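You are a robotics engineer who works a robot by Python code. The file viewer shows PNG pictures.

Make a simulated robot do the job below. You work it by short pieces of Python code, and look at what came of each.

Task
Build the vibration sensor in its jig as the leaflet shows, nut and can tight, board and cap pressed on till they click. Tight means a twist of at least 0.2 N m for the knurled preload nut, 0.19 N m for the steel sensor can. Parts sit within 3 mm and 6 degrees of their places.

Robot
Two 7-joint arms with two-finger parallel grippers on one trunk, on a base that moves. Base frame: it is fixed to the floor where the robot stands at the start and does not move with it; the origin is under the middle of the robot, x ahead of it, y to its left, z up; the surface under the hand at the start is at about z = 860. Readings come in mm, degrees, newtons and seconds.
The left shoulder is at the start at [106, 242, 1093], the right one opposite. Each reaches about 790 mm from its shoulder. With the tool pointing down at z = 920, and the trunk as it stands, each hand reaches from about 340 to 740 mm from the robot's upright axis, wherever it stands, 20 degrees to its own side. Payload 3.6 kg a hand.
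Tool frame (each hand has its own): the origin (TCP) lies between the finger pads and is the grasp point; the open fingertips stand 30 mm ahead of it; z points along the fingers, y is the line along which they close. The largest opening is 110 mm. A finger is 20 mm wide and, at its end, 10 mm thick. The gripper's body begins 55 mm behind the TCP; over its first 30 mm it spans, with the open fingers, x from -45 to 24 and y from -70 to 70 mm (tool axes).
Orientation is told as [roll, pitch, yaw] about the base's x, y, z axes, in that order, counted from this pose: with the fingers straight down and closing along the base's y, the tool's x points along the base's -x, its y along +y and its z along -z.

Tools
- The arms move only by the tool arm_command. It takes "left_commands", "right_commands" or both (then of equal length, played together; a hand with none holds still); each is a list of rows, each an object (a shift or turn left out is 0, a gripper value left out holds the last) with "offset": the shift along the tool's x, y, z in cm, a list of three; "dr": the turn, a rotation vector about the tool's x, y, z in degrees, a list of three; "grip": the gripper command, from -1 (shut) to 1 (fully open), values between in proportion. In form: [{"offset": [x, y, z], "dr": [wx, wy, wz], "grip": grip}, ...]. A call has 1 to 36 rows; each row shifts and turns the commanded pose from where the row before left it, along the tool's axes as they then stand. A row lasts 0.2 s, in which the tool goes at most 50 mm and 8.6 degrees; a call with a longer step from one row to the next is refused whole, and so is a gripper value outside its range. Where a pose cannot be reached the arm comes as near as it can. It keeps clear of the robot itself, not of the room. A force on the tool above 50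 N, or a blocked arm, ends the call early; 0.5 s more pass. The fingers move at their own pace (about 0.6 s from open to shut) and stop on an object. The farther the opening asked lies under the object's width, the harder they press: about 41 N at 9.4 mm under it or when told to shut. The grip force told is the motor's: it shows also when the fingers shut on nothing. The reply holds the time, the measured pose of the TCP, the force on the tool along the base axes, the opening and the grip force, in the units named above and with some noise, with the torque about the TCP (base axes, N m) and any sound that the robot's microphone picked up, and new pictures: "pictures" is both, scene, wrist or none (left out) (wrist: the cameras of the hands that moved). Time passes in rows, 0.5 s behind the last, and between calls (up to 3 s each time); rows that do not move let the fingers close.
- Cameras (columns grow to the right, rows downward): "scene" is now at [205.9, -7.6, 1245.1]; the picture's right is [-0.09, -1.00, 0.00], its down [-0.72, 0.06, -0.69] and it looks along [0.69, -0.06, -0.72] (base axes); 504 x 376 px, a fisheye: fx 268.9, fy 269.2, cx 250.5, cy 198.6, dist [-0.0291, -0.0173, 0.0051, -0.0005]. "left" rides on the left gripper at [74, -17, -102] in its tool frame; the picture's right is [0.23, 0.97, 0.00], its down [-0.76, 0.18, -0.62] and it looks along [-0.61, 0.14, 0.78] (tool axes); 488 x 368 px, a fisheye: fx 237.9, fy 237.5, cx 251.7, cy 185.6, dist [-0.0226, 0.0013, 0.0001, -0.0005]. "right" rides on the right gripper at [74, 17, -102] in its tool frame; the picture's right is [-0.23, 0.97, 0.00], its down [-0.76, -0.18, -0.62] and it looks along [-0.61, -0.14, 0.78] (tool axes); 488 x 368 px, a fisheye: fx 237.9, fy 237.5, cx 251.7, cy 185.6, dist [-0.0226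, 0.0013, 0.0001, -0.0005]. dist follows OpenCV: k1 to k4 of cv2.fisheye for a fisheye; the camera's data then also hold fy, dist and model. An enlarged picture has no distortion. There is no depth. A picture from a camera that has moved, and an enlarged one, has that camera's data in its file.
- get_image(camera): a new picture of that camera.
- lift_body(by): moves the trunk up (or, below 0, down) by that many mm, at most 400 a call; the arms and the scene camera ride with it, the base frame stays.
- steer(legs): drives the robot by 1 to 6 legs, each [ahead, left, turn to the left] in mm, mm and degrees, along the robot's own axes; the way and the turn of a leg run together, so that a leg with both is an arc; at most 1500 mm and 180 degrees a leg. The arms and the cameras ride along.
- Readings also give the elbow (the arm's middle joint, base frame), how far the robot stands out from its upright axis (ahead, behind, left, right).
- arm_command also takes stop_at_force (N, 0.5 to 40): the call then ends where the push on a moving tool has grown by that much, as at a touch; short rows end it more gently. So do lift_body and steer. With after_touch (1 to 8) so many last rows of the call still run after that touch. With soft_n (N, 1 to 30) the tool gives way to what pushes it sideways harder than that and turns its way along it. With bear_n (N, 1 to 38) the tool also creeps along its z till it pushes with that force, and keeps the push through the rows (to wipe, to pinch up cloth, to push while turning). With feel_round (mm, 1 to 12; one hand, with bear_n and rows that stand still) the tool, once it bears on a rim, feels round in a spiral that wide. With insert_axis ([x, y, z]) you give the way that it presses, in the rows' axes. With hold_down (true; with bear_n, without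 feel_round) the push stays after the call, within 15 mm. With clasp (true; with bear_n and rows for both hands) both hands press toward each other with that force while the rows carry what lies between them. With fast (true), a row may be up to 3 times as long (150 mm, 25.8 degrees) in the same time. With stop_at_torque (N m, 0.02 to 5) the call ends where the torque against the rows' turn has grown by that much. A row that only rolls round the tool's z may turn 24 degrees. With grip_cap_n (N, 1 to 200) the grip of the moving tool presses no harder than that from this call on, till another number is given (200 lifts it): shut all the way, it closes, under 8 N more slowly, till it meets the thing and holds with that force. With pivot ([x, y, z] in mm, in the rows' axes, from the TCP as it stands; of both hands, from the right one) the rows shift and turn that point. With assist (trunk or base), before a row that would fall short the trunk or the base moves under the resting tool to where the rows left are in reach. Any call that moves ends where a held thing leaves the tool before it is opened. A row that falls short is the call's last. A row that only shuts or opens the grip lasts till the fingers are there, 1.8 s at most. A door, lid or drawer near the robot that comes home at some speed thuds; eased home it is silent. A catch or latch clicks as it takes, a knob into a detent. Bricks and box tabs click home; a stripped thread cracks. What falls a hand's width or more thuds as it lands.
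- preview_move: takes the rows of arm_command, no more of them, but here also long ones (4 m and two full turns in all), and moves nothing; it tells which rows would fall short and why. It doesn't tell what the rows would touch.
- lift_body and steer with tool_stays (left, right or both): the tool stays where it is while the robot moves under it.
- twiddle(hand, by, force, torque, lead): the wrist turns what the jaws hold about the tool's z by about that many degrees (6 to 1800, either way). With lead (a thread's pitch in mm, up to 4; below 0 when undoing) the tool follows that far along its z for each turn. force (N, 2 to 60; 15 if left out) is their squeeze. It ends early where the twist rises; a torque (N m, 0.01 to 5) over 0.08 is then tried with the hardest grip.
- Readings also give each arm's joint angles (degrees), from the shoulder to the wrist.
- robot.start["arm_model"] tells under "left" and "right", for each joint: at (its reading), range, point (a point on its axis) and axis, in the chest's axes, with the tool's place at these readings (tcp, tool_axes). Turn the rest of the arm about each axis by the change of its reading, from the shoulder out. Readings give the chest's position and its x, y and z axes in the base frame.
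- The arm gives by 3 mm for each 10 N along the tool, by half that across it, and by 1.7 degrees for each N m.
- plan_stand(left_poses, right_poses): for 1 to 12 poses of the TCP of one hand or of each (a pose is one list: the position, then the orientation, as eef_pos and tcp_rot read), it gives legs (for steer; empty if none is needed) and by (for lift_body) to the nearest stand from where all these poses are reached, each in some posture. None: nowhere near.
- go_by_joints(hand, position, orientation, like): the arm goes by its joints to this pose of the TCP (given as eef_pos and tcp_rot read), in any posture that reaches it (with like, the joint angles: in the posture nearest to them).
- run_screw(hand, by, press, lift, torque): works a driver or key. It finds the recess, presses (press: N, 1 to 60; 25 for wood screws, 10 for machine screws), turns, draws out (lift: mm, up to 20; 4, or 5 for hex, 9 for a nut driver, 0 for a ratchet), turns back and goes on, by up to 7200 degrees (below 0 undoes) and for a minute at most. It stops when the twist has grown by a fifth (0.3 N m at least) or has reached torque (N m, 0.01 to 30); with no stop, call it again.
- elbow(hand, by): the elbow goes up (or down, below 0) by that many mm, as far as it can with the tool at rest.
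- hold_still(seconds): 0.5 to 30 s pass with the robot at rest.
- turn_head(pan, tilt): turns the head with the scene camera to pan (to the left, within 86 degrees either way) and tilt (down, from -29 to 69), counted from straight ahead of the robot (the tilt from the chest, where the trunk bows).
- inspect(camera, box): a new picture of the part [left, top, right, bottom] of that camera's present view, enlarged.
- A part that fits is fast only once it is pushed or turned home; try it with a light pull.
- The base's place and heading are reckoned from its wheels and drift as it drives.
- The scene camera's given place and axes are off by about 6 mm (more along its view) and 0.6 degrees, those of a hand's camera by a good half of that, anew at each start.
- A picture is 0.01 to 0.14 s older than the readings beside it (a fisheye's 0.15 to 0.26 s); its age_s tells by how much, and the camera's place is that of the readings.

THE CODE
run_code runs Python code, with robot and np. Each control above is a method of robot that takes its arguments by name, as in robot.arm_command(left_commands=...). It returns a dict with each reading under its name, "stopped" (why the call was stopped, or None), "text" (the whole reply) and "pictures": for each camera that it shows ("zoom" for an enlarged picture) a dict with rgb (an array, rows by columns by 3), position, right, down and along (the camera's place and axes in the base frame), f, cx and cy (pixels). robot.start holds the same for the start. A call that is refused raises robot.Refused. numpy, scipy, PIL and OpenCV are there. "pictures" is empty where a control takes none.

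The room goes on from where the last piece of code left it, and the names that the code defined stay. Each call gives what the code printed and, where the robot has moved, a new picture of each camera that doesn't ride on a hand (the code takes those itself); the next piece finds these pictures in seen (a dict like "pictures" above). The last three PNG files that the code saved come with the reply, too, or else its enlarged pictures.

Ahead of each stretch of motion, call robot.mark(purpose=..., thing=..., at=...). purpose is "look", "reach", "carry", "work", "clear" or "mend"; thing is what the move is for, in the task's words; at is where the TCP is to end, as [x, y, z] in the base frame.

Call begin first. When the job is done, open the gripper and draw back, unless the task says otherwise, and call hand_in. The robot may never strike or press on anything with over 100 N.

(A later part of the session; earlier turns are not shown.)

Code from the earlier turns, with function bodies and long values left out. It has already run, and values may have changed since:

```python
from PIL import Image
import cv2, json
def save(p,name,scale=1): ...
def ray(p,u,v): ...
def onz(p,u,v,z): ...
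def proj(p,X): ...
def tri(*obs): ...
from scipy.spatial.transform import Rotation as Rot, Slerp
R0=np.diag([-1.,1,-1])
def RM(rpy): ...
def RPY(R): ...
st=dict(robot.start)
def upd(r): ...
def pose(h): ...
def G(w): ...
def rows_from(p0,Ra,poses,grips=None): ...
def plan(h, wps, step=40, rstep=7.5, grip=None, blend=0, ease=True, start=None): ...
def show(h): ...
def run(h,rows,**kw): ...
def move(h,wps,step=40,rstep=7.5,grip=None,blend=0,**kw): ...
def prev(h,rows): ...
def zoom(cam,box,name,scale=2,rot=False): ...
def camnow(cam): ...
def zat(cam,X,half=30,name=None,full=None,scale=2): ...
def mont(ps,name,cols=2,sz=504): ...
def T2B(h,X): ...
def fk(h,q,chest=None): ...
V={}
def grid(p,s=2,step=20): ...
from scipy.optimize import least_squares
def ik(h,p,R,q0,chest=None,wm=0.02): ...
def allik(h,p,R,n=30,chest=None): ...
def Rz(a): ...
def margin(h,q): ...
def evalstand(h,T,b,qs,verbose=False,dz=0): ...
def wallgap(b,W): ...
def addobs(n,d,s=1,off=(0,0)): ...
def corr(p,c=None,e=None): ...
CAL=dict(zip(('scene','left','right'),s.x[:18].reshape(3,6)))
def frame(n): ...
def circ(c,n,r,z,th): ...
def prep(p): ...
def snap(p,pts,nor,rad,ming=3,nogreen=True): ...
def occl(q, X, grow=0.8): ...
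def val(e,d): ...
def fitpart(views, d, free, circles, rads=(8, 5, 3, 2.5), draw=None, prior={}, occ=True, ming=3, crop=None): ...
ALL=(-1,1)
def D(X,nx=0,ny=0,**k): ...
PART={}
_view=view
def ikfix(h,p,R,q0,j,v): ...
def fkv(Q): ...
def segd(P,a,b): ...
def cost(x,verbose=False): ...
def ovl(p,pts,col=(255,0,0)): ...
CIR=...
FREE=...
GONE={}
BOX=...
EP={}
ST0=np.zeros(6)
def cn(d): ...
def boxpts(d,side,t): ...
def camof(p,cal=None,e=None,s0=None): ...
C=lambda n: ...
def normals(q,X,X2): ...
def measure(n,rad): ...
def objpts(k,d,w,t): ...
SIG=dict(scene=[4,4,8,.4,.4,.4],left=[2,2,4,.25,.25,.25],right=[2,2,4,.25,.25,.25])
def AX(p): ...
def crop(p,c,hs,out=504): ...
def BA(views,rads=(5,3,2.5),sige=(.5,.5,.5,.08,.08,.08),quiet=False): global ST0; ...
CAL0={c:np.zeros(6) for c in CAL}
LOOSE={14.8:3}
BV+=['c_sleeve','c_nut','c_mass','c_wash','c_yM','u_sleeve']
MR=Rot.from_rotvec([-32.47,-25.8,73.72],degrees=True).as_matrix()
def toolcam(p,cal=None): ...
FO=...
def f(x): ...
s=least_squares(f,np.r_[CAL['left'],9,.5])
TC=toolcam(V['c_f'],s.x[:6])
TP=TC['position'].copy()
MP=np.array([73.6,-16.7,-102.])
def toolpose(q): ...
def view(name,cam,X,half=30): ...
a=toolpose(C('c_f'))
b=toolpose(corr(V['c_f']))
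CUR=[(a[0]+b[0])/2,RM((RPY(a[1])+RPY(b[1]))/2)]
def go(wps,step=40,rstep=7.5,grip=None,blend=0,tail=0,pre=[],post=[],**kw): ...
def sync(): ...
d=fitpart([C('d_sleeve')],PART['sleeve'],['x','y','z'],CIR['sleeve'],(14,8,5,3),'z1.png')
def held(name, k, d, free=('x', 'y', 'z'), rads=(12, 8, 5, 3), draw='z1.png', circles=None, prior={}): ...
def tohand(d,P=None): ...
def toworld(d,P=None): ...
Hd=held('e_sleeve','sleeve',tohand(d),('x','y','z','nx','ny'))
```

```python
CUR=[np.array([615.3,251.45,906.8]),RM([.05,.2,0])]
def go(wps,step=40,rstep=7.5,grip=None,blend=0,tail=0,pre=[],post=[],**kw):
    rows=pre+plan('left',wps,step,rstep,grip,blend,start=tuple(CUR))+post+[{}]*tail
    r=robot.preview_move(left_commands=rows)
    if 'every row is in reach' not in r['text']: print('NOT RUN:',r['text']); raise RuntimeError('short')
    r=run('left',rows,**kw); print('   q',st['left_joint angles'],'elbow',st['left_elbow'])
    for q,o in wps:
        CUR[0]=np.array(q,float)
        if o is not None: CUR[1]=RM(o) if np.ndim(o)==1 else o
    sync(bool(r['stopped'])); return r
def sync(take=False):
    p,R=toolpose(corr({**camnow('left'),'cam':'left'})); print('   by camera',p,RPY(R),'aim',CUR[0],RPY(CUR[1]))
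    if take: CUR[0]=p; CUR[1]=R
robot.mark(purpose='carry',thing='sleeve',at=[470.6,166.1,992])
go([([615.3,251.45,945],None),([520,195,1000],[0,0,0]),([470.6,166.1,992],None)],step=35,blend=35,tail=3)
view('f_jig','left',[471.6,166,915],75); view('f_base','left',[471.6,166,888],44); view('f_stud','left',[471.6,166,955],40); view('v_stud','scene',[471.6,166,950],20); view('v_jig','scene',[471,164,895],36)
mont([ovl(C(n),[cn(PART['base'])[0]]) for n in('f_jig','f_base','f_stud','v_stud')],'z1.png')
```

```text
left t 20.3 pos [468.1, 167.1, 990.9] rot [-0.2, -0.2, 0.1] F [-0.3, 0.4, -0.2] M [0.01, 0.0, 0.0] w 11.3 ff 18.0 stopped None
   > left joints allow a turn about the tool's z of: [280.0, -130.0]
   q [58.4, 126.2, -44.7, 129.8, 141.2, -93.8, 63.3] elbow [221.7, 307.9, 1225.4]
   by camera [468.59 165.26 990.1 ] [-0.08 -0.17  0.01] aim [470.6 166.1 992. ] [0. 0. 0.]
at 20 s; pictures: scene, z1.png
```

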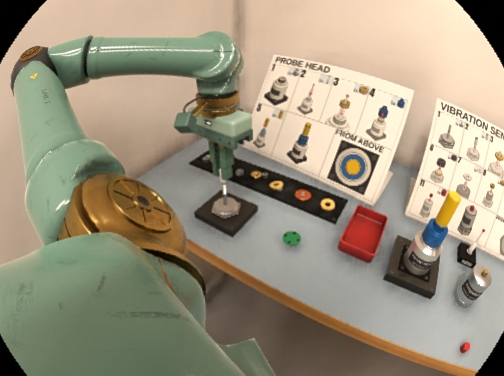

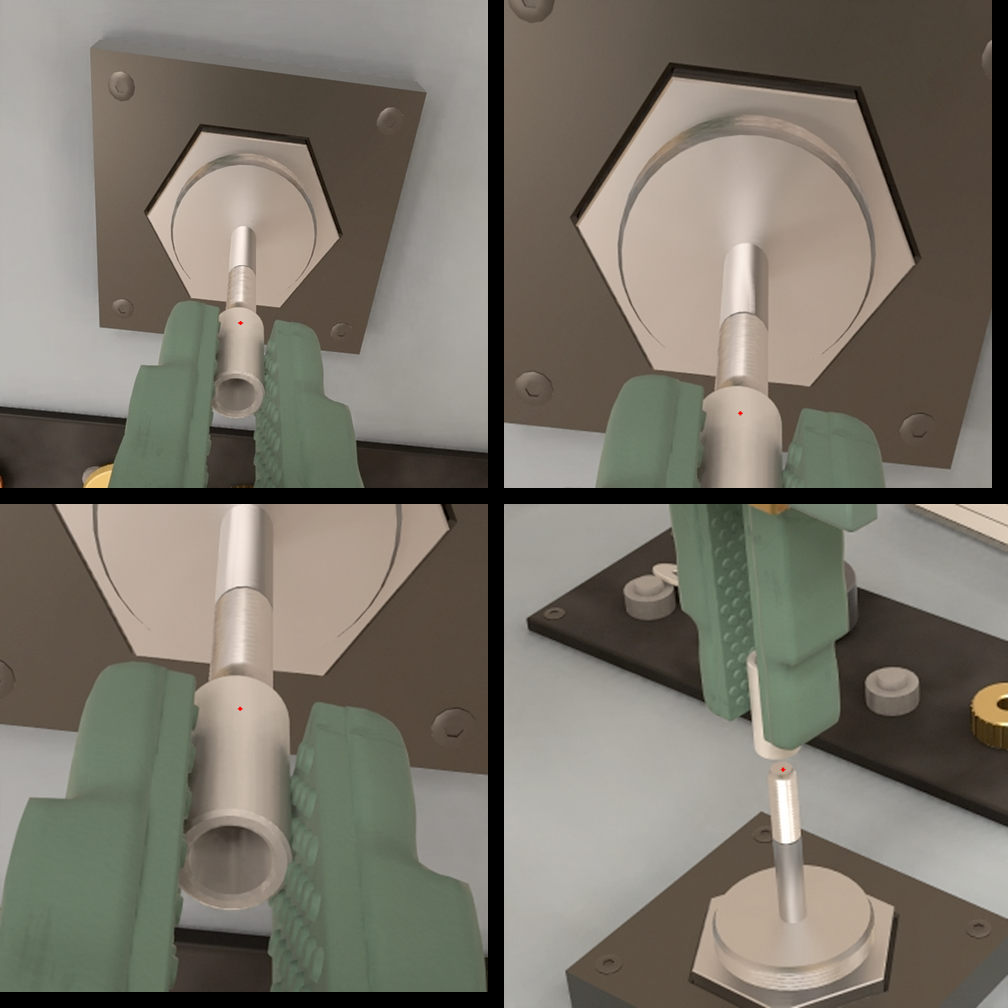

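```python
LOOSE={}
BV+=['d_sleeve','d_nut','d_wash','f_jig','f_base','v_jig']
BA(BV,(12,8,5,3,2.5),sige=(.7,.7,.7,.15,.15,.15))
P=toolpose(C('f_jig')); print('tool',P[0],RPY(P[1]))
Hd=held('f_stud','sleeve',dict(Hd,x=1.1,y=0,z=-13),('x','y','nx','ny'))
print('world',toworld(Hd,P))
d=fitpart([C('f_stud'),C('v_stud')],toworld(Hd,P),['x','y','z'],CIR['sleeve'],(5,3,2.5),'z2.png')
def drawc(q,objs,c=None,hs=60,out=1008):
    c=proj(q,cn(objs[0][0])[0]) if c is None else proj(q,c); c=np.round(c).astype(int); s=out/(2*hs)
    im=np.ascontiguousarray(crop(q,c,hs,out)); th=np.linspace(0,2*np.pi,40,endpoint=False)
    for d,cs in objs:
        for r,z,*_ in cs:
            for u in proj(q,circ(*cn(d),val(r,d),val(z,d),th)):
                cv2.circle(im,tuple(int(round(x*16)) for x in (u-c+hs+.5)*s-.5),24,(255,0,0),-1,cv2.LINE_AA,4)
    return im
Image.fromarray(drawc(C('v_stud'),[(PART['base'],CIR['base']),(toworld(Hd,P),CIR['sleeve'])],[471,166,955],90)).save('z3.png')
```

```text
{}
scene [-4.65  6.71 -1.22  0.25 -0.21 -0.1 ] +- [0.88 0.8  0.91 0.09 0.11 0.1 ]
left [ 3.06 -2.39 -3.14 -0.37 -0.25 -0.23] +- [0.54 0.56 0.57 0.07 0.09 0.1 ]
right [ 0.38  1.01 -1.59  0.08  0.12  0.16] +- [1.15 1.2  1.77 0.15 0.17 0.15]
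('scene', 2.3) [ 0.04 -0.2   0.02  0.01 -0.02  0.03]
('left', 2.3) [-0.12  0.16 -0.36  0.07  0.03 -0.09]
('right', 2.3) [ 0.08  0.03  0.12  0.08  0.01 -0.02]
('left', 6.0) [-0.13 -0.04  0.59  0.01  0.06 -0.1 ]
('left', 13.2) [ 0.75 -0.48 -0.37  0.08 -0.08  0.05]
('scene', 13.2) [-0.38  0.05  0.13 -0.   -0.01 -0.01]
('left', 14.8) [-1.37  0.29 -0.12 -0.33 -0.21  0.11]
('scene', 14.8) [-0.21  0.02 -0.01  0.01  0.    0.01]
('left', 16.4) [ 0.19  0.05 -0.24  0.08  0.06  0.02]
('left', 20.3) [ 0.93  0.05  0.54  0.01 -0.02  0.02]
('scene', 20.3) [ 0.22  0.06 -0.29 -0.   -0.    0.  ]
yR {'x': 629.2, 'y': 9.56, 'z': 871.21, 'nx': -0.165, 'ny': -0.001, 'R': 16.04, 'r': 6.64}
yM {'x': 610.66, 'y': 138.77, 'z': 872.02, 'nx': 0.0, 'ny': 0.213, 'R': 16.05, 'r': 6.61}
org {'x': 616.63, 'y': 68.07, 'z': 874.65, 'nx': -0.006, 'ny': -0.002, 'R': 18.01, 'r': 5.55}
wash {'x': 600.08, 'y': 355.7, 'z': 870.56, 'nx': 0.404, 'ny': -0.029, 'R': 11.77, 'r': 4.57, 'h': 0.37, 'hi': 0.29}
mass {'x': 613.35, 'y': 302.45, 'z': 883.77, 'nx': -0.002, 'ny': -0.003, 'R': 20.02, 'r': 6.67}
sleeve {'x': 615.96, 'y': 252.16, 'z': 892.91, 'nx': 0, 'ny': 0, 'R': 6.25, 'r': 4.24, 'H': 28.1}
nut {'x': 610.1, 'y': 199.06, 'z': 874.66, 'nx': 0, 'ny': 0, 'R': 13.06, 'r': 4.36}
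base {'x': 471.11, 'y': 166.88, 'z': 940.64, 'nx': 0, 'ny': 0, 'rs': 3.02, 'R': 22.8, 'r': 3.99, 'H': 53.39}
jig {'x': 471.07, 'y': 166.84, 'z': 874.29, 'a': 6.71, 'L': 92.09, 'W': 100.12}
strip {'x': 615.85, 'y': 183.86, 'z': 863.91, 'a': 6.69, 'L': 88.3, 'W': 419.93}
tool [468.75 166.34 990.26] [-0.08 -0.19  0.03]
{'x': 1.05, 'y': 0.07, 'z': -13, 'nx': 0.001, 'ny': 0.0, 'R': 6.24, 'r': 4.23, 'H': 28.05} tilt 0.1 dir 19 med 0.25 n 147 in 0.88
world {'x': np.float64(469.8431006284848), 'y': np.float64(166.39120761018967), 'z': np.float64(977.2591702504196), 'nx': np.float64(-0.002470090872230719), 'ny': np.float64(0.0016323581627857861), 'R': 6.2355177053073065, 'r': 4.232829161998558, 'H': 28.051808248264287}
{'x': 469.77, 'y': 166.36, 'z': 977.38, 'nx': np.float64(-0.002), 'ny': np.float64(0.002), 'R': 6.24, 'r': 4.23, 'H': 28.05} tilt 0.2 dir 147 med 0.26 n 182 in 0.90
at 20 s; pictures: z1.png, z2.png, z3.png
```

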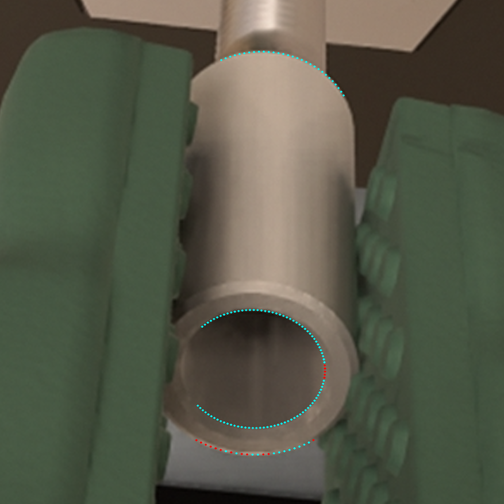

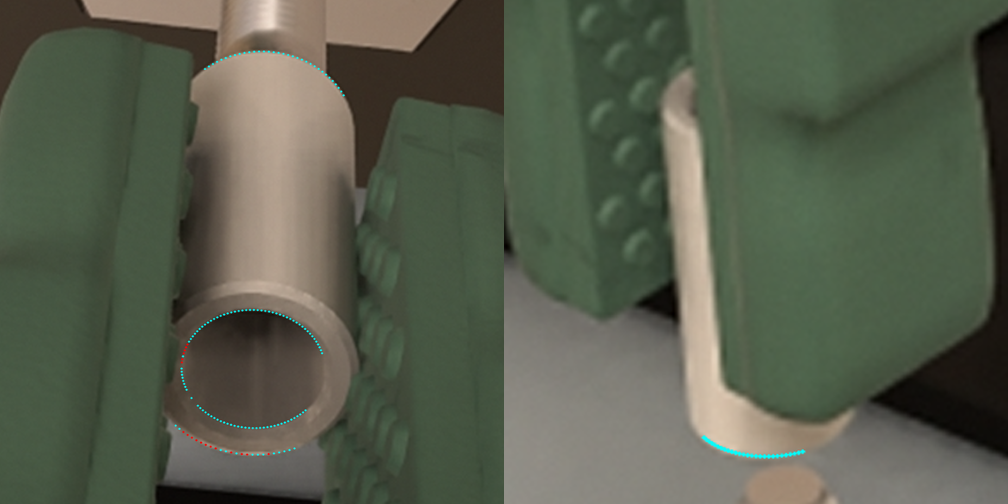

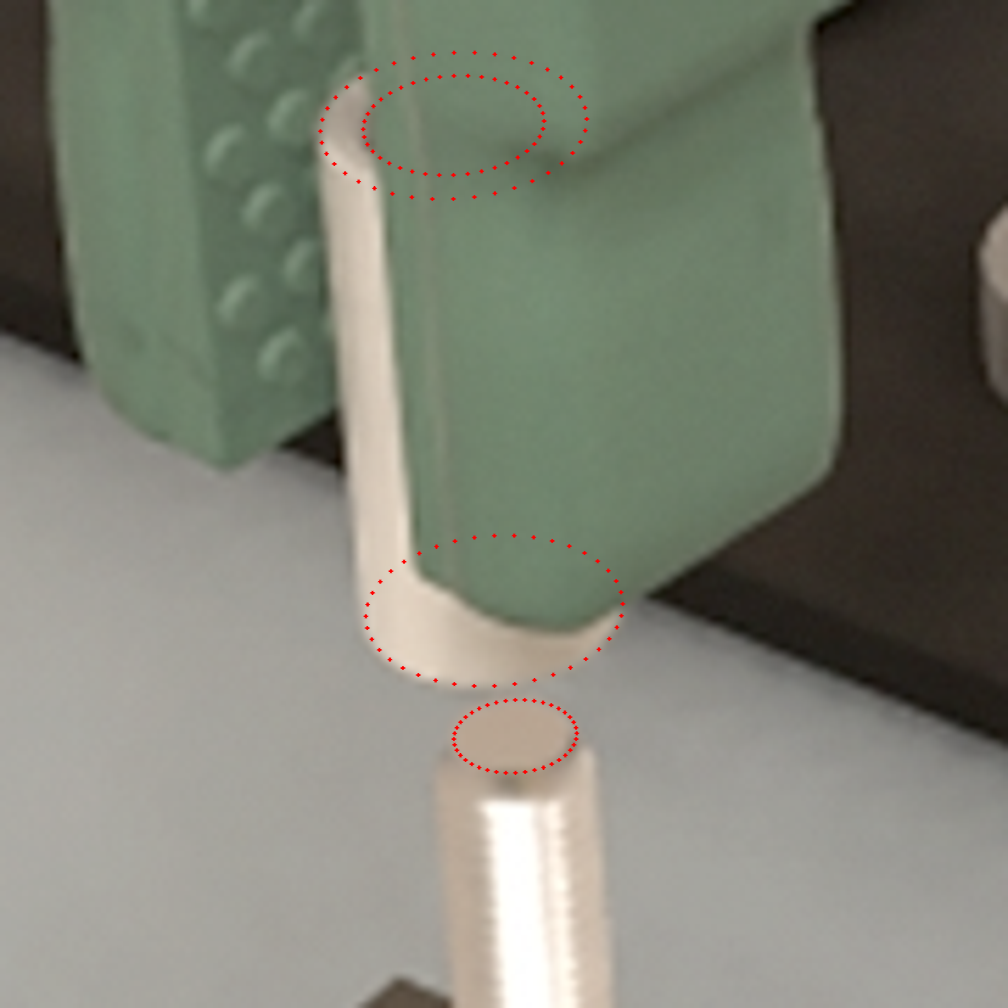

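```python
CUR=[P[0].copy(),P[1].copy()]
B=cn(PART['base'])[0]; tx,ty=B[0]-1.0,B[1]-0.07
robot.mark(purpose='carry',thing='sleeve',at=[tx,ty,929])
go([([tx,ty,985],[0,0,0]),([tx,ty,929],None)],step=5,stop_at_force=6,tail=2)
view('g_jig','left',[471.6,166,900],70); view('w_stud','scene',[471.6,166,910],24)
mont([V['g_jig'],V['w_stud']],'z1.png')
```

```text
left t 23.7 pos [470.7, 167.2, 930.6] rot [0.2, 0.2, 0.2] F [-0.1, 0.6, -0.3] M [0.0, -0.01, 0.01] w 11.3 ff 17.9 stopped None
   > left joints allow a turn about the tool's z of: [280.0, -140.0]
   q [59.3, 121.4, -55.2, 131.9, 127.9, -85.9, 63.8] elbow [236.9, 318.2, 1204.6]
   by camera [470.14 166.19 929.31] [0.3  0.13 0.05] aim [470.11 166.81 929.  ] [0. 0. 0.]
at 24 s; pictures: scene, z1.png
```

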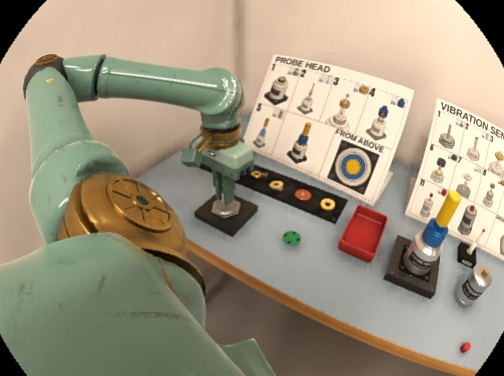

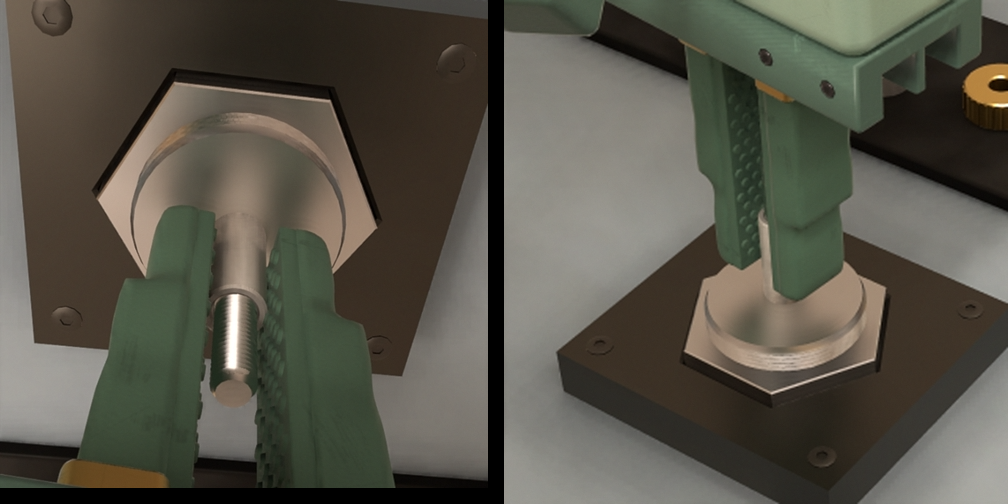

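```python
def Rn(n,yaw):
    n=np.array(n,float); n/=np.linalg.norm(n); ax=np.cross([0,0,1],n); s=np.linalg.norm(ax)
    return (Rot.from_rotvec(ax/s*np.arcsin(s)).as_matrix() if s>1e-9 else np.eye(3))@RM([0,0,yaw])
def gpose(d,depth,yaw,shift=0):
    c,n=cn(d); R=Rn(n,yaw); return c+n*(30-depth)+shift*R[:,0],R,n
def loc(views,rads=(14,8,5,3,2.5),sig=(.7,.7,.7,.15,.15,.15)):
    p=V[views[0]]; key=(p['cam'],p['t']); EP.setdefault(key,np.zeros(6))
    for rad in rads:
        M=[(n,[(objpts(k,BOX[k] if k in BOX else PART[k],w,t),E,N) for k,w,t,E,N in measure(n,rad)]) for n in views]
        M=[(n,*map(np.concatenate,zip(*m))) for n,m in M if m]
        def res(e): return np.concatenate([((proj(camof(V[n],e=e),X)-E)*N).sum(1) for n,X,E,N in M])
        for it in range(4):
            w=1/np.sqrt(1+(res(EP[key])/(rad/4))**2)/1.5
            EP[key]=least_squares(lambda e:np.r_[res(e)*w,e/sig],EP[key]).x
    r=np.abs(res(EP[key])); print('loc',key,EP[key],'med %.2f in %.2f n %d'%(np.median(r),np.mean(r<.8),len(r)))
    if p['cam']=='left':
        P=toolpose(C(views[0])); print('   tool',P[0],RPY(P[1])); return [P[0],P[1]]
gp,gR,n=gpose(PART['yR'],4.2,0); print(gp,RPY(gR))
robot.mark(purpose='clear',thing='sleeve',at=[tx,ty,985])
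run('left',[{'grip':G(46)}])
robot.mark(purpose='reach',thing='yellow ring',at=list(map(float,gp)))
go([([tx,ty,1000],None),(gp+n*55,gR),(gp+n*16,None)],step=38,blend=22,tail=3)
view('h_yR','left',cn(PART['yR'])[0],40); view('h_w','left',[615,20,868],95)
BV+=['h_yR','h_w']
CUR=loc(['h_yR','h_w']); print(tohand(PART['yR']))
mont([V['h_yR'],V['h_w']],'z1.png')
view('x_jig','scene',[471.6,166,910],24); save(V['x_jig'],'z2.png')
```

```text
[624.94   9.55 896.66] [ 0.03 -9.51 -0.  ]
left t 24.4 pos [470.2, 166.8, 930.8] rot [0.2, 0.2, 0.2] F [0.0, -0.5, -0.7] M [0.02, 0.0, 0.03] w 46.3 ff 0.0 stopped None
   > left joints allow a turn about the tool's z of: [280.0, -140.0]
left t 27.1 pos [621.9, 9.2, 913.8] rot [0.3, -9.4, 0.4] F [-0.5, 0.7, 0.2] M [0.0, -0.02, 0.01] w 46.3 ff 0.1 stopped None
   > left joints allow a turn about the tool's z of: [260.0, -110.0]
   q [-22.6, 120.4, 23.2, 112.2, 118.4, -72.5, 82.1] elbow [422.6, 218.7, 1213.8]
   by camera [623.36  10.86 913.96] [ 0.49 -9.34  0.26] aim [622.3    9.54 912.44] [ 0.03 -9.51 -0.  ]
loc ('left', 27.1) [-0.29 -0.91 -0.19 -0.15  0.   -0.04] med 0.24 in 0.93 n 323
   tool [623.07   9.65 913.72] [ 0.34 -9.33  0.24]
{'x': np.float64(-0.8443009630795604), 'y': np.float64(-0.37121232420143196), 'z': np.float64(-42.937519369064745), 'nx': np.float64(-0.0030498340883151442), 'ny': np.float64(0.006088654437670184), 'R': 16.035489854519042, 'r': 6.638582386347759}
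at 27 s; pictures: scene, z1.png, z2.png
```

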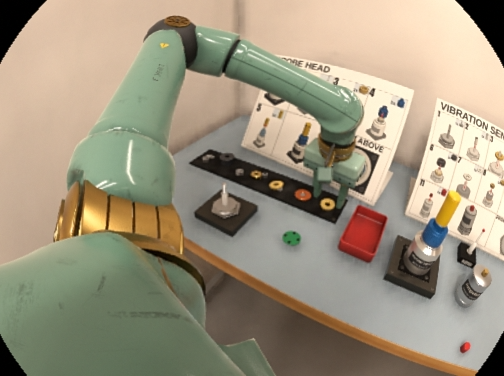

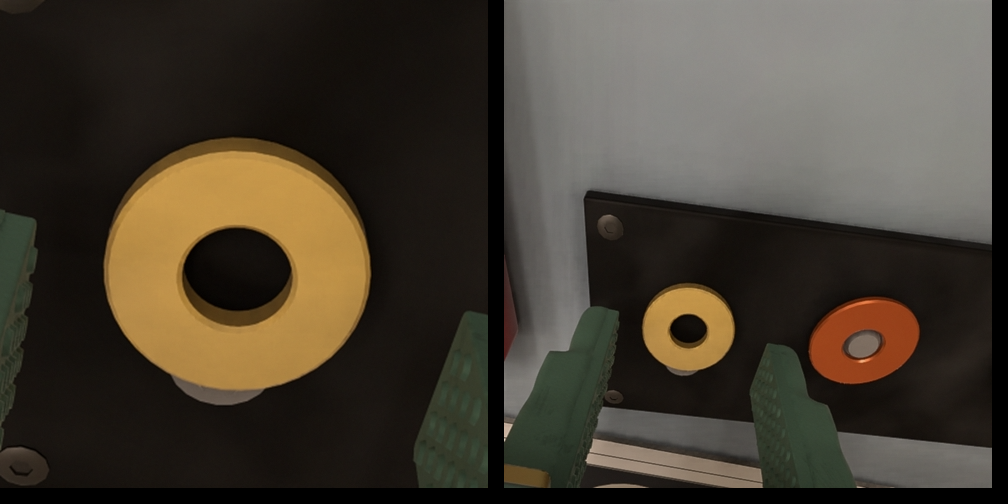

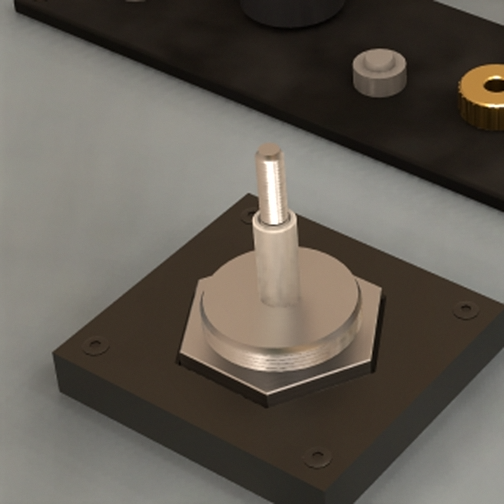

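```python
def grasp(k,gp,gR,tag,cap=20,step=6,half=45,free=('x','y','z','nx','ny')):
    r=go([(gp,gR)],step=step,stop_at_force=4)
    if r['stopped']: raise RuntimeError('touched')
    GONE[k]=st['time_s']
    run('left',[{'grip':-1},{}],grip_cap_n=cap); sync()
    view(tag,'left',cn(PART[k])[0],half)
    return held(tag,k,tohand(PART[k]),free,(16,10,5,3))
Hd=grasp('yR',gp,gR,'i_yR',cap=18)
```

```text
left t 28.5 pos [624.7, 12.4, 897.0] rot [0.0, -9.7, -0.1] F [0.3, 0.2, 0.0] M [-0.03, -0.02, 0.02] w 46.3 ff 0.0 stopped None
   > left joints allow a turn about the tool's z of: [260.0, -110.0]
   q [-26.5, 119.2, 24.8, 111.8, 114.9, -70.6, 81.9] elbow [427.4, 220.0, 1200.2]
   by camera [625.68  10.49 896.22] [-0.03 -9.6  -0.02] aim [624.94   9.55 896.66] [ 0.03 -9.51 -0.  ]
left t 30.3 pos [625.0, 12.8, 896.8] rot [0.0, -9.6, -0.1] F [-1.2, 0.8, 1.8] M [0.01, 0.02, 0.02] w 30.4 ff 15.2 stopped None
   > left joints allow a turn about the tool's z of: [260.0, -110.0]
   by camera [625.94  10.88 896.1 ] [ 0.03 -9.51 -0.04] aim [624.94   9.55 896.66] [ 0.03 -9.51 -0.  ]
{'x': -0.48, 'y': 0.02, 'z': -25.2, 'nx': 0.003, 'ny': -0.02, 'R': 16.04, 'r': 6.64} tilt 1.2 dir -81 med 0.13 n 205 in 0.97
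at 30 s; pictures: scene, z1.png
```

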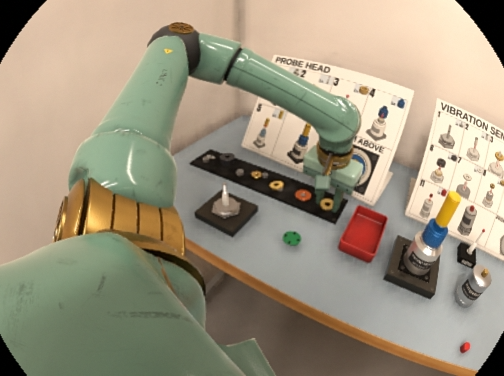

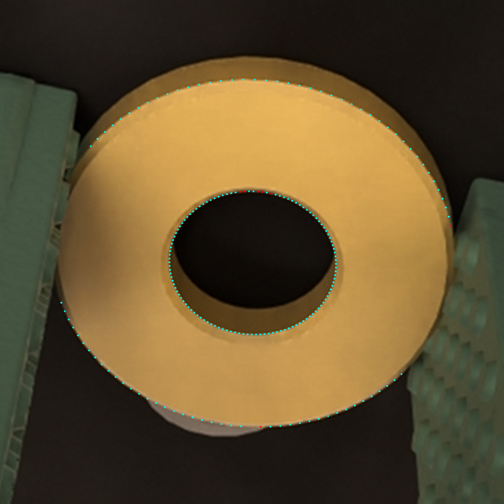

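```python
def overstud(Hd,zc,yaw,level=True):
    # hand pose that puts the held part's circle at height zc on the stud axis, level
    c,n=cn(Hd); R=Rz(yaw)@((Rn(n,0)@R0).T if level else np.eye(3))@R0
    B=cn(PART['base'])[0]; return np.array([B[0],B[1],zc])-R@R0@c,R
def atjig(tag,k,Hd,free=('x','y','z','nx','ny'),half=48,prior={}):
    global CUR
    B=cn(PART['base'])[0]; X=cn(toworld(Hd))[0]
    view(tag+'_jig','left',[B[0],B[1],890],78); view(tag+'_base','left',[B[0],B[1],888],46); view(tag+'_held','left',X,half); view(tag+'_s','scene',X-[0,0,8],20); view(tag+'_sj','scene',[471,166,895],36)
    CUR=loc([tag+'_jig',tag+'_base']); loc([tag+'_s',tag+'_sj'],(8,5,3,2.5))
    Hd=held(tag+'_held',k,Hd,free,prior=prior); W=toworld(Hd); print('part',cn(W),'stud',B)
    mont([ovl(C(tag+'_jig'),[B]),drawc(C(tag+'_s'),[(PART['base'],CIR['base'][:2]),(W,CIR[k])],X-[0,0,8],126,504)],'z2.png')
    return Hd
hp,hR=overstud(Hd,954,-10)
robot.mark(purpose='carry',thing='yellow ring',at=list(map(float,hp-[0,0,62])))
go([(gp+n*30,None),(hp+[35,-35,14],hR),(hp,None)],step=35,blend=25,tail=3)
Hd=atjig('j','yR',Hd)
```

```text
left t 32.9 pos [470.2, 167.6, 978.8] rot [-1.3, -0.3, -9.9] F [0.4, -0.7, -0.3] M [0.02, 0.0, 0.01] w 30.4 ff 15.4 stopped None
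   > left joints allow a turn about the tool's z of: [270.0, -150.0]
   q [61.9, 124.3, -48.7, 129.7, 139.3, -93.9, 53.2] elbow [223.1, 315.0, 1212.3]
   by camera [470.14 167.87 978.74] [ -1.39  -0.4  -10.07] aim [471.59 167.29 979.19] [ -1.15  -0.19 -10.  ]
loc ('left', 32.9) [-0.54 -0.23 -1.35  0.06 -0.1   0.01] med 0.26 in 0.83 n 213
   tool [469.78 167.75 977.51] [ -1.32  -0.49 -10.06]
loc ('scene', 32.9) [-0.03  0.03 -0.27 -0.   -0.01  0.01] med 0.25 in 0.94 n 376
{'x': -0.76, 'y': 0.02, 'z': -24.76, 'nx': 0.012, 'ny': -0.023, 'R': 16.04, 'r': 6.64} tilt 1.5 dir -63 med 0.19 n 206 in 0.87
part (array([469.14, 167.3 , 952.75]), array([ 0., -0.,  1.])) stud [471.11 166.88 940.64]
at 33 s; pictures: scene, z1.png, z2.png
```

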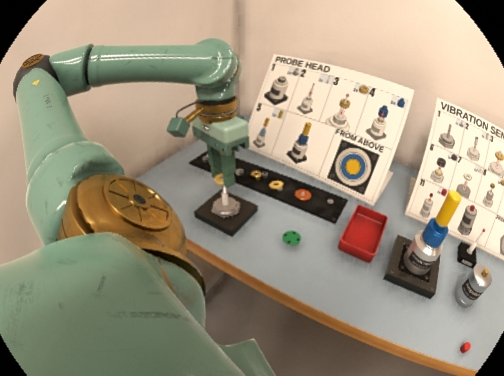

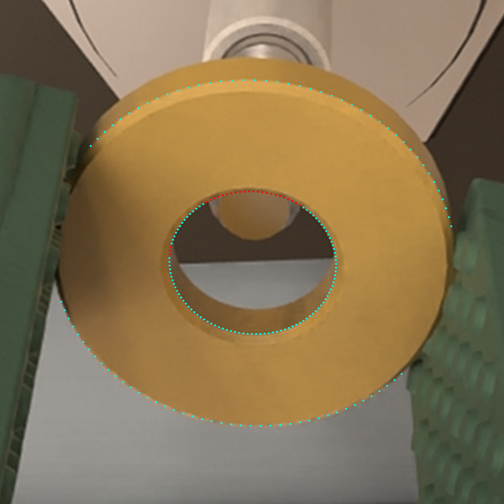

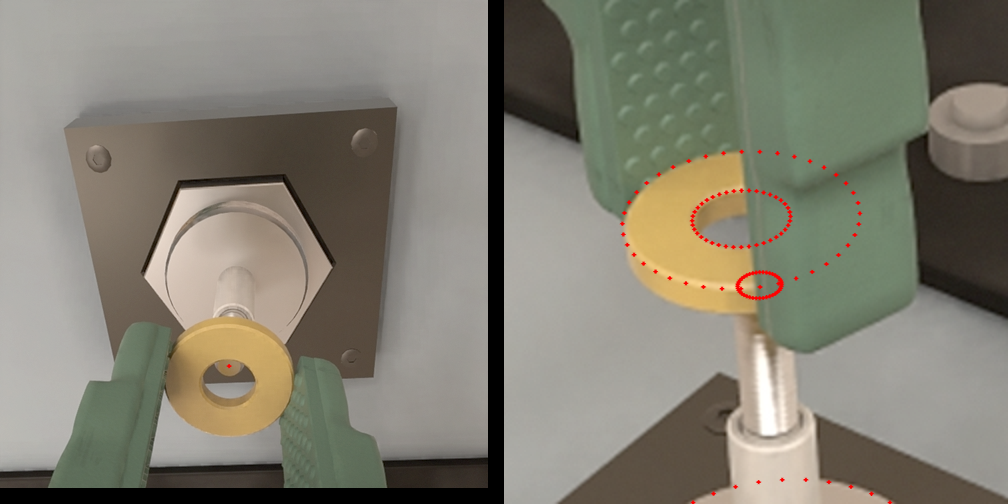

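```python
Hd.update(x=-.6,z=-25,nx=.006,ny=-.021)
def lower(Hd,z1,z2,yaw,f=5,step=5,level=True):
    a,R=overstud(Hd,z1,yaw,level); b,_=overstud(Hd,z2,yaw,level)
    return go([(a,R),(b,None)],step=step,stop_at_force=f)
r=lower(Hd,946,892.5,-10)
view('k_jig','left',[471.6,166,900],70); view('k_s','scene',[471.6,166,905],24)
mont([V['k_jig'],V['k_s']],'z1.png')
```

```text
left t 35.3 pos [474.2, 168.6, 947.0] rot [-1.3, -0.3, -9.9] F [0.0, 0.8, 0.0] M [0.02, 0.03, 0.01] w 30.4 ff 15.2 stopped stopped in row 9 (left hand): the force on the tool changed by as much as was asked; the commanded pose now lies on the row's line, as far along as the tool got
   > left joints allow a turn about the tool's z of: [270.0, -150.0]
   > stopped in row 9 (left hand): the force on the tool changed by as much as was asked; the commanded pose now lies on the row's line, as far along as the tool got
   q [61.7, 122.1, -54.2, 130.3, 132.3, -88.6, 52.4] elbow [230.4, 318.5, 1202.7]
   by camera [473.21 167.8  946.92] [ -1.27  -0.36 -10.06] aim [471.65 167.3  917.5 ] [ -1.2   -0.34 -10.  ]
at 35 s; pictures: scene, z1.png
```

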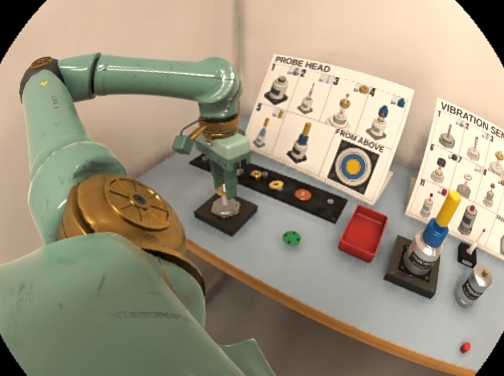

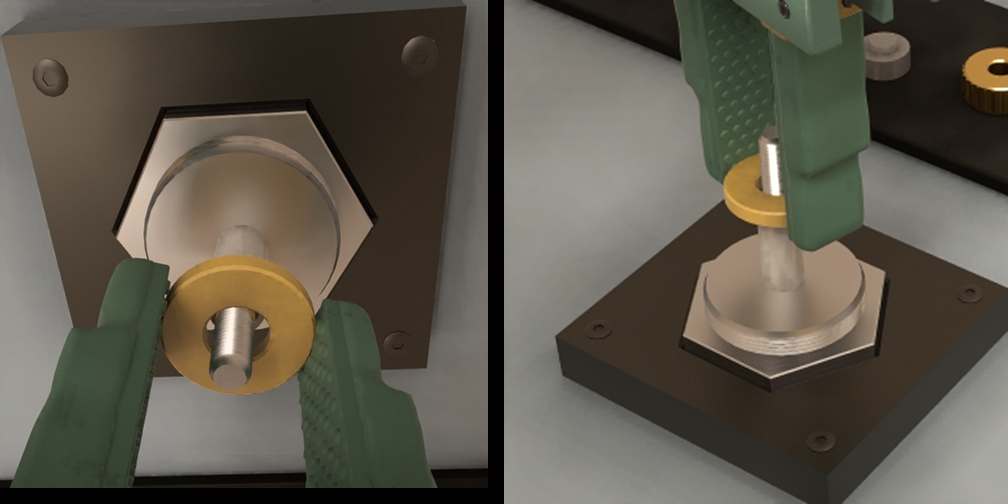

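```python
Hd=atjig('k','yR',Hd)
sl=fitpart([C('x_jig')],dict(PART['sleeve'],x=B[0],y=B[1],z=916.3),['z'],CIR['sleeve'][:2],(4,3),'z3.png')
```

```text
loc ('left', 35.3) [ 0.47  0.23 -1.15 -0.04 -0.17  0.03] med 0.26 in 0.84 n 194
   tool [473.99 168.   946.  ] [ -1.28  -0.54 -10.03]
loc ('scene', 35.3) [ 0.58  0.13 -0.1  -0.02  0.03  0.02] med 0.24 in 0.94 n 310
{'x': -0.73, 'y': 0.04, 'z': -23.92, 'nx': 0.065, 'ny': 0.013, 'R': 16.04, 'r': 6.64} tilt 3.8 dir 11 med 0.31 n 197 in 0.76
part (array([473.4 , 167.6 , 922.08]), array([0.06, 0.03, 1.  ])) stud [471.11 166.88 940.64]
{'x': np.float64(471.11), 'y': np.float64(166.88), 'z': 916.17, 'nx': 0, 'ny': 0, 'R': 6.25, 'r': 4.24, 'H': 28.1} tilt 0.0 dir 0 med 1.21 n 146 in 0.45
at 35 s; pictures: z1.png, z2.png, z3.png
```

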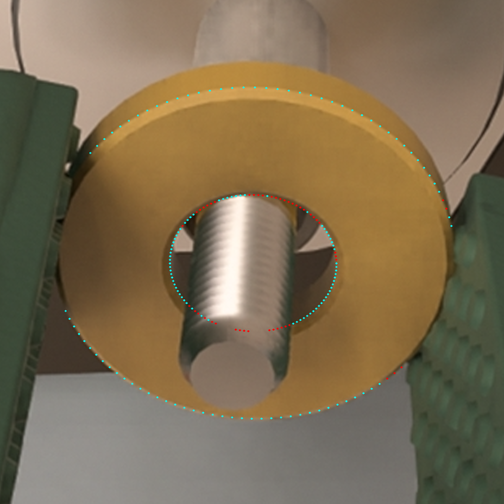

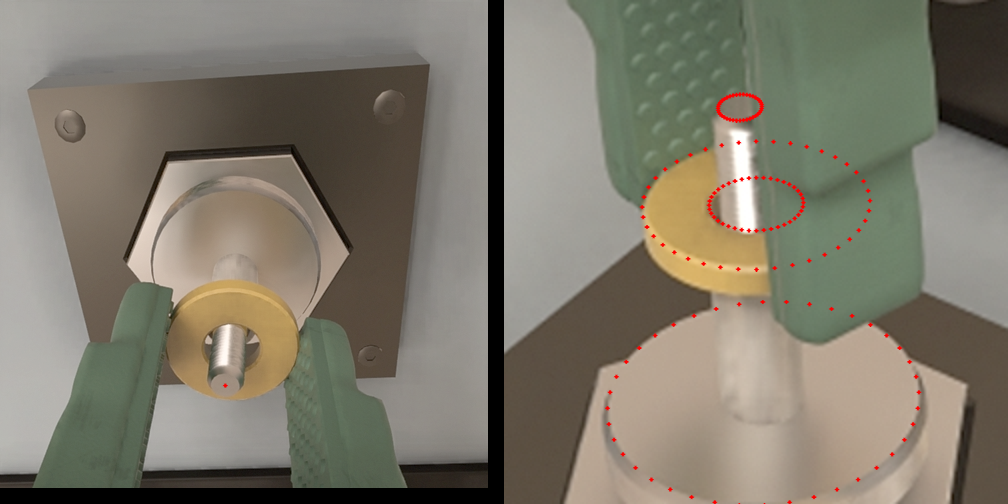

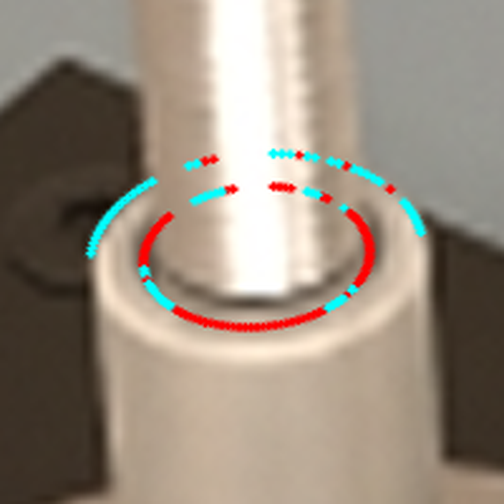

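```python
loc(['w_stud']); loc(['x_jig']); loc(['g_jig'])
for n in('t_jig','u_sleeve','v_jig','w_stud','x_jig','j_sj','k_sj'):
    q=C(n); q0=corr(V[n]); X=np.array([471,167,950.]); print(n,q['t'],q0['position'],'jig point in cam frame: true',(X-q['position'])@AX(q)@AX(C('t_jig')).T,'told',(X-q0['position'])@AX(q0)@AX(C('t_jig')).T)
print(st['text'])
```

```text
loc ('scene', 23.7) [-0.15 -0.1   0.02 -0.02 -0.01  0.02] med 0.23 in 0.99 n 135
loc ('scene', 27.1) [-0.27 -0.03 -0.29 -0.01 -0.04  0.02] med 0.23 in 0.94 n 233
loc ('left', 23.7) [ 0.21  0.33  0.33 -0.01 -0.09  0.  ] med 0.25 in 0.98 n 93
   tool [470.51 166.5  929.76] [0.29 0.04 0.05]
t_jig 13.2 [ 187.19 -143.65 1250.75] jig point in cam frame: true [ 284.19  310.6  -300.88] told [ 283.91  310.58 -300.74]
u_sleeve 14.8 [ 187.39 -143.65 1250.65] jig point in cam frame: true [ 284.01  310.44 -300.67] told [ 283.75  310.57 -300.61]
v_jig 20.3 [ 187.19 -143.65 1250.35] jig point in cam frame: true [ 283.65  310.52 -300.07] told [ 283.86  310.59 -300.36]
w_stud 23.7 [ 187.59 -143.85 1249.55] jig point in cam frame: true [ 283.68  310.86 -299.55] told [ 283.46  310.81 -299.55]
x_jig 27.1 [ 187.69 -143.95 1249.75] jig point in cam frame: true [ 283.54  310.86 -299.63] told [ 283.39  310.88 -299.74]
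j_sj 32.9 [ 187.79 -143.95 1249.25] jig point in cam frame: true [ 283.32  310.8  -299.03] told [ 283.31  310.86 -299.25]
k_sj 35.3 [ 187.59 -144.15 1249.15] jig point in cam frame: true [ 283.11  310.88 -298.93] told [ 283.43  311.02 -299.27]
time_s: 35.3
left_eef_pos: [474.2, 168.6, 947.0]
left_tcp_rot: [-1.3, -0.3, -9.9]
left_force: [0.0, 0.8, 0.0]
left_moment: [0.02, 0.03, 0.01]
left_grip_width: 30.4
left_finger_force: 15.2
left_joint angles: [61.7, 122.1, -54.2, 130.3, 132.3, -88.6, 52.4]
left_elbow: [230.4, 318.5, 1202.7]
right_eef_pos: [317.9, -590.7, 1112.7]
right_tcp_rot: [0.0, 0.1, -23.4]
right_force: [-1.1, -0.3, 0.2]
right_moment: [0.0, -0.04, -0.01]
right_grip_width: 110.0
right_finger_force: 0.0
right_joint angles: [163.1, 49.9, -127.0, 106.0, -91.3, 114.2, -172.8]
right_elbow: [42.7, -673.1, 1270.5]
left joints allow a turn about the tool's z of: [270.0, -150.0]
trunk travel left (down, up): [-210.0, 553.0]
robot x, y, heading: [17.8, -153.5, -23.3]
stands out: [505.0, 311.0, 586.0, 543.0]
chest position: [94.5, -188.3, 1095.5]
chest axes: [[0.8901, -0.3872, -0.2403], [0.3989, 0.917, 0.0001], [0.2203, -0.096, 0.9707]]
head pan, tilt: [63.9, 40.0]
stopped in row 9 (left hand): the force on the tool changed by as much as was asked; the commanded pose now lies on the row's line, as far along as the tool got
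at 35 s; pictures: none, as the robot has not moved
```

```python
robot.mark(purpose='carry',thing='yellow ring',at=[471.7,167.3,917.5])
def shift(d,**kw): return go([(CUR[0]+np.array(d,float),None)],**kw)
shift([-2.2,-.7,0.3],step=1.3,tail=1)
Hd=atjig('l','yR',Hd)
```

```text
left t 36.0 pos [470.9, 166.6, 946.7] rot [-1.3, -0.3, -9.9] F [-1.3, 0.2, -0.7] M [0.02, 0.02, -0.02] w 30.4 ff 15.1 stopped None
   > left joints allow a turn about the tool's z of: [270.0, -150.0]
   q [61.8, 122.4, -54.4, 130.9, 132.2, -88.3, 52.5] elbow [225.7, 317.6, 1202.6]
   by camera [472.53 167.29 945.08] [ -1.29  -0.49 -10.01] aim [471.79 167.3  946.3 ] [ -1.28  -0.54 -10.03]
loc ('left', 36.0) [-0.64 -0.02 -0.06  0.03 -0.01 -0.01] med 0.23 in 0.83 n 186
   tool [471.91 167.32 945.04] [ -1.25  -0.5  -10.02]
loc ('scene', 36.0) [-0.07 -0.08 -0.09 -0.01 -0.01  0.04] med 0.24 in 0.98 n 256
{'x': -0.79, 'y': 0.01, 'z': -23.79, 'nx': 0.068, 'ny': 0.017, 'R': 16.04, 'r': 6.64} tilt 4.0 dir 14 med 0.26 n 172 in 0.74
part (array([471.25, 166.92, 921.24]), array([0.07, 0.03, 1.  ])) stud [471.11 166.88 940.64]
at 36 s; pictures: scene, z1.png, z2.png
```

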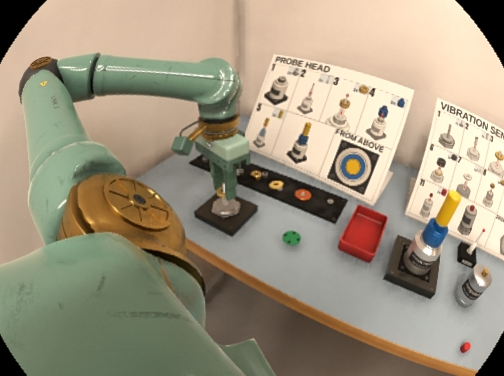

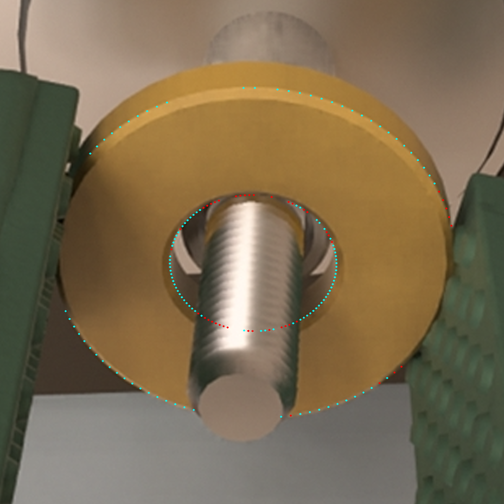

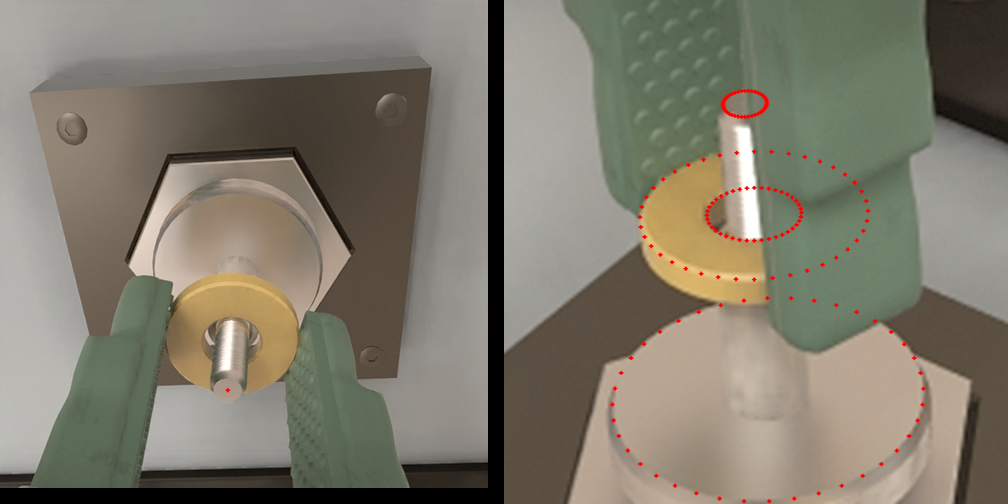

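```python
r=shift([-.2,0,918.3-CUR[0][2]],step=4,stop_at_force=5)
Hd=atjig('m','yR',Hd)
```

```text
left t 38.0 pos [470.9, 167.4, 919.8] rot [-1.3, -0.4, -9.9] F [0.3, -0.4, 0.3] M [-0.02, -0.05, -0.01] w 30.4 ff 15.0 stopped None
   > left joints allow a turn about the tool's z of: [240.0, -160.0]
   q [61.7, 120.8, -59.3, 131.7, 125.9, -83.6, 52.1] elbow [233.8, 320.4, 1195.0]
   by camera [469.44 167.17 917.89] [ -1.27  -0.49 -10.05] aim [471.71 167.32 918.3 ] [ -1.25  -0.5  -10.02]
loc ('left', 38.0) [ 1.28  0.38  1.48 -0.05 -0.06  0.02] med 0.25 in 0.91 n 156
   tool [470.83 167.5  919.45] [ -1.31  -0.56 -10.02]
loc ('scene', 38.0) [ 0.04 -0.07 -0.04  0.    0.    0.03] med 0.24 in 0.99 n 243
{'x': -0.58, 'y': 0.05, 'z': -24.17, 'nx': 0.061, 'ny': 0.013, 'R': 16.04, 'r': 6.64} tilt 3.6 dir 12 med 0.19 n 155 in 0.84
part (array([470.4 , 167.06, 895.29]), array([0.06, 0.03, 1.  ])) stud [471.11 166.88 940.64]
at 38 s; pictures: scene, z1.png, z2.png
```

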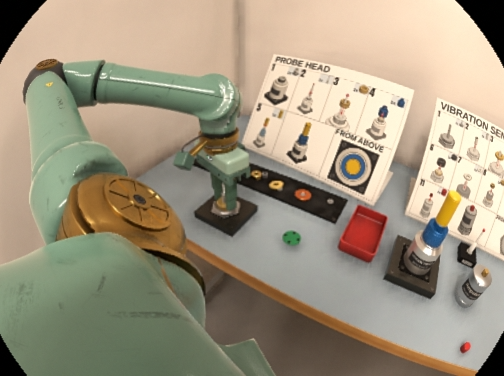

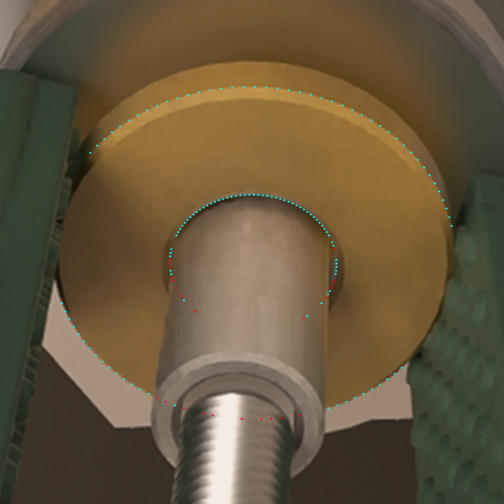

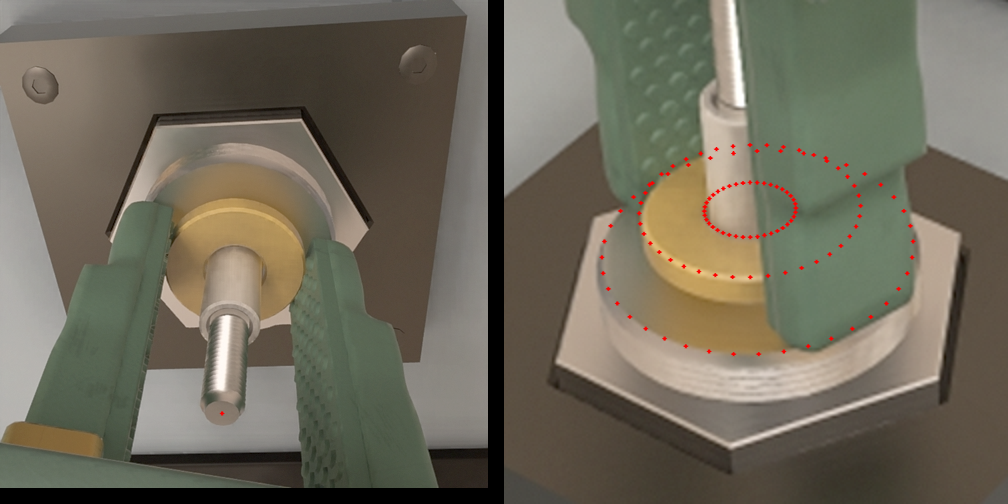

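```python
PART['org'].update(r=6.64,nx=0,ny=0); CIR['org']=[('R',0,ALL)]; FREE['org']=['x','y','z','R']
run('left',[{'offset':[0,0,.13]},{'grip':G(50)}]); CUR[0][2]-=1.3
gp,gR,n=gpose(PART['org'],5,-20); print(gp,RPY(gR))
robot.mark(purpose='reach',thing='orange disc',at=list(map(float,gp)))
go([([CUR[0][0],CUR[0][1],1000],None),(gp+n*55,gR),(gp+n*14,None)],step=36,blend=22,tail=2)
view('n_org','left',cn(PART['org'])[0],44); view('n_w','left',[610,60,868],95)
BV+=['n_org','n_w']
P=loc(['n_org','n_w']); print(P[0]-CUR[0]); CUR=P; print(cn(tohand(PART['org'])))
view('n_s','scene',[471.6,166,905],22); mont([V['n_org'],V['n_s']],'z1.png')
```

```text
left t 38.7 pos [468.7, 167.4, 919.3] rot [-1.3, -0.3, -9.9] F [-0.4, 0.2, 0.0] M [0.03, 0.01, -0.01] w 50.5 ff 0.0 stopped None
   > left joints allow a turn about the tool's z of: [240.0, -160.0]
[616.63  68.07 899.65] [  0.   0. -20.]
left t 42.3 pos [614.7, 68.8, 912.6] rot [0.0, 0.1, -19.9] F [0.7, 0.5, -1.3] M [0.04, 0.0, -0.02] w 50.5 ff 0.2 stopped None
   > left joints allow a turn about the tool's z of: [230.0, -150.0]
   q [-20.2, 110.8, 23.3, 105.7, 129.3, -87.9, 53.2] elbow [405.6, 254.6, 1179.6]
   by camera [615.42  68.8  911.92] [  0.25   0.11 -19.94] aim [616.63  68.07 913.65] [  0.   0. -20.]
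loc ('left', 42.3) [ 0.05 -1.68 -0.38 -0.11 -0.04 -0.08] med 0.26 in 0.98 n 149
   tool [615.52  66.8  911.62] [  0.15   0.03 -20.03]
[-1.11 -1.26 -2.03]
(array([  0.63,   1.47, -36.97]), array([-0.,  0.,  1.]))
at 42 s; pictures: scene, z1.png
```

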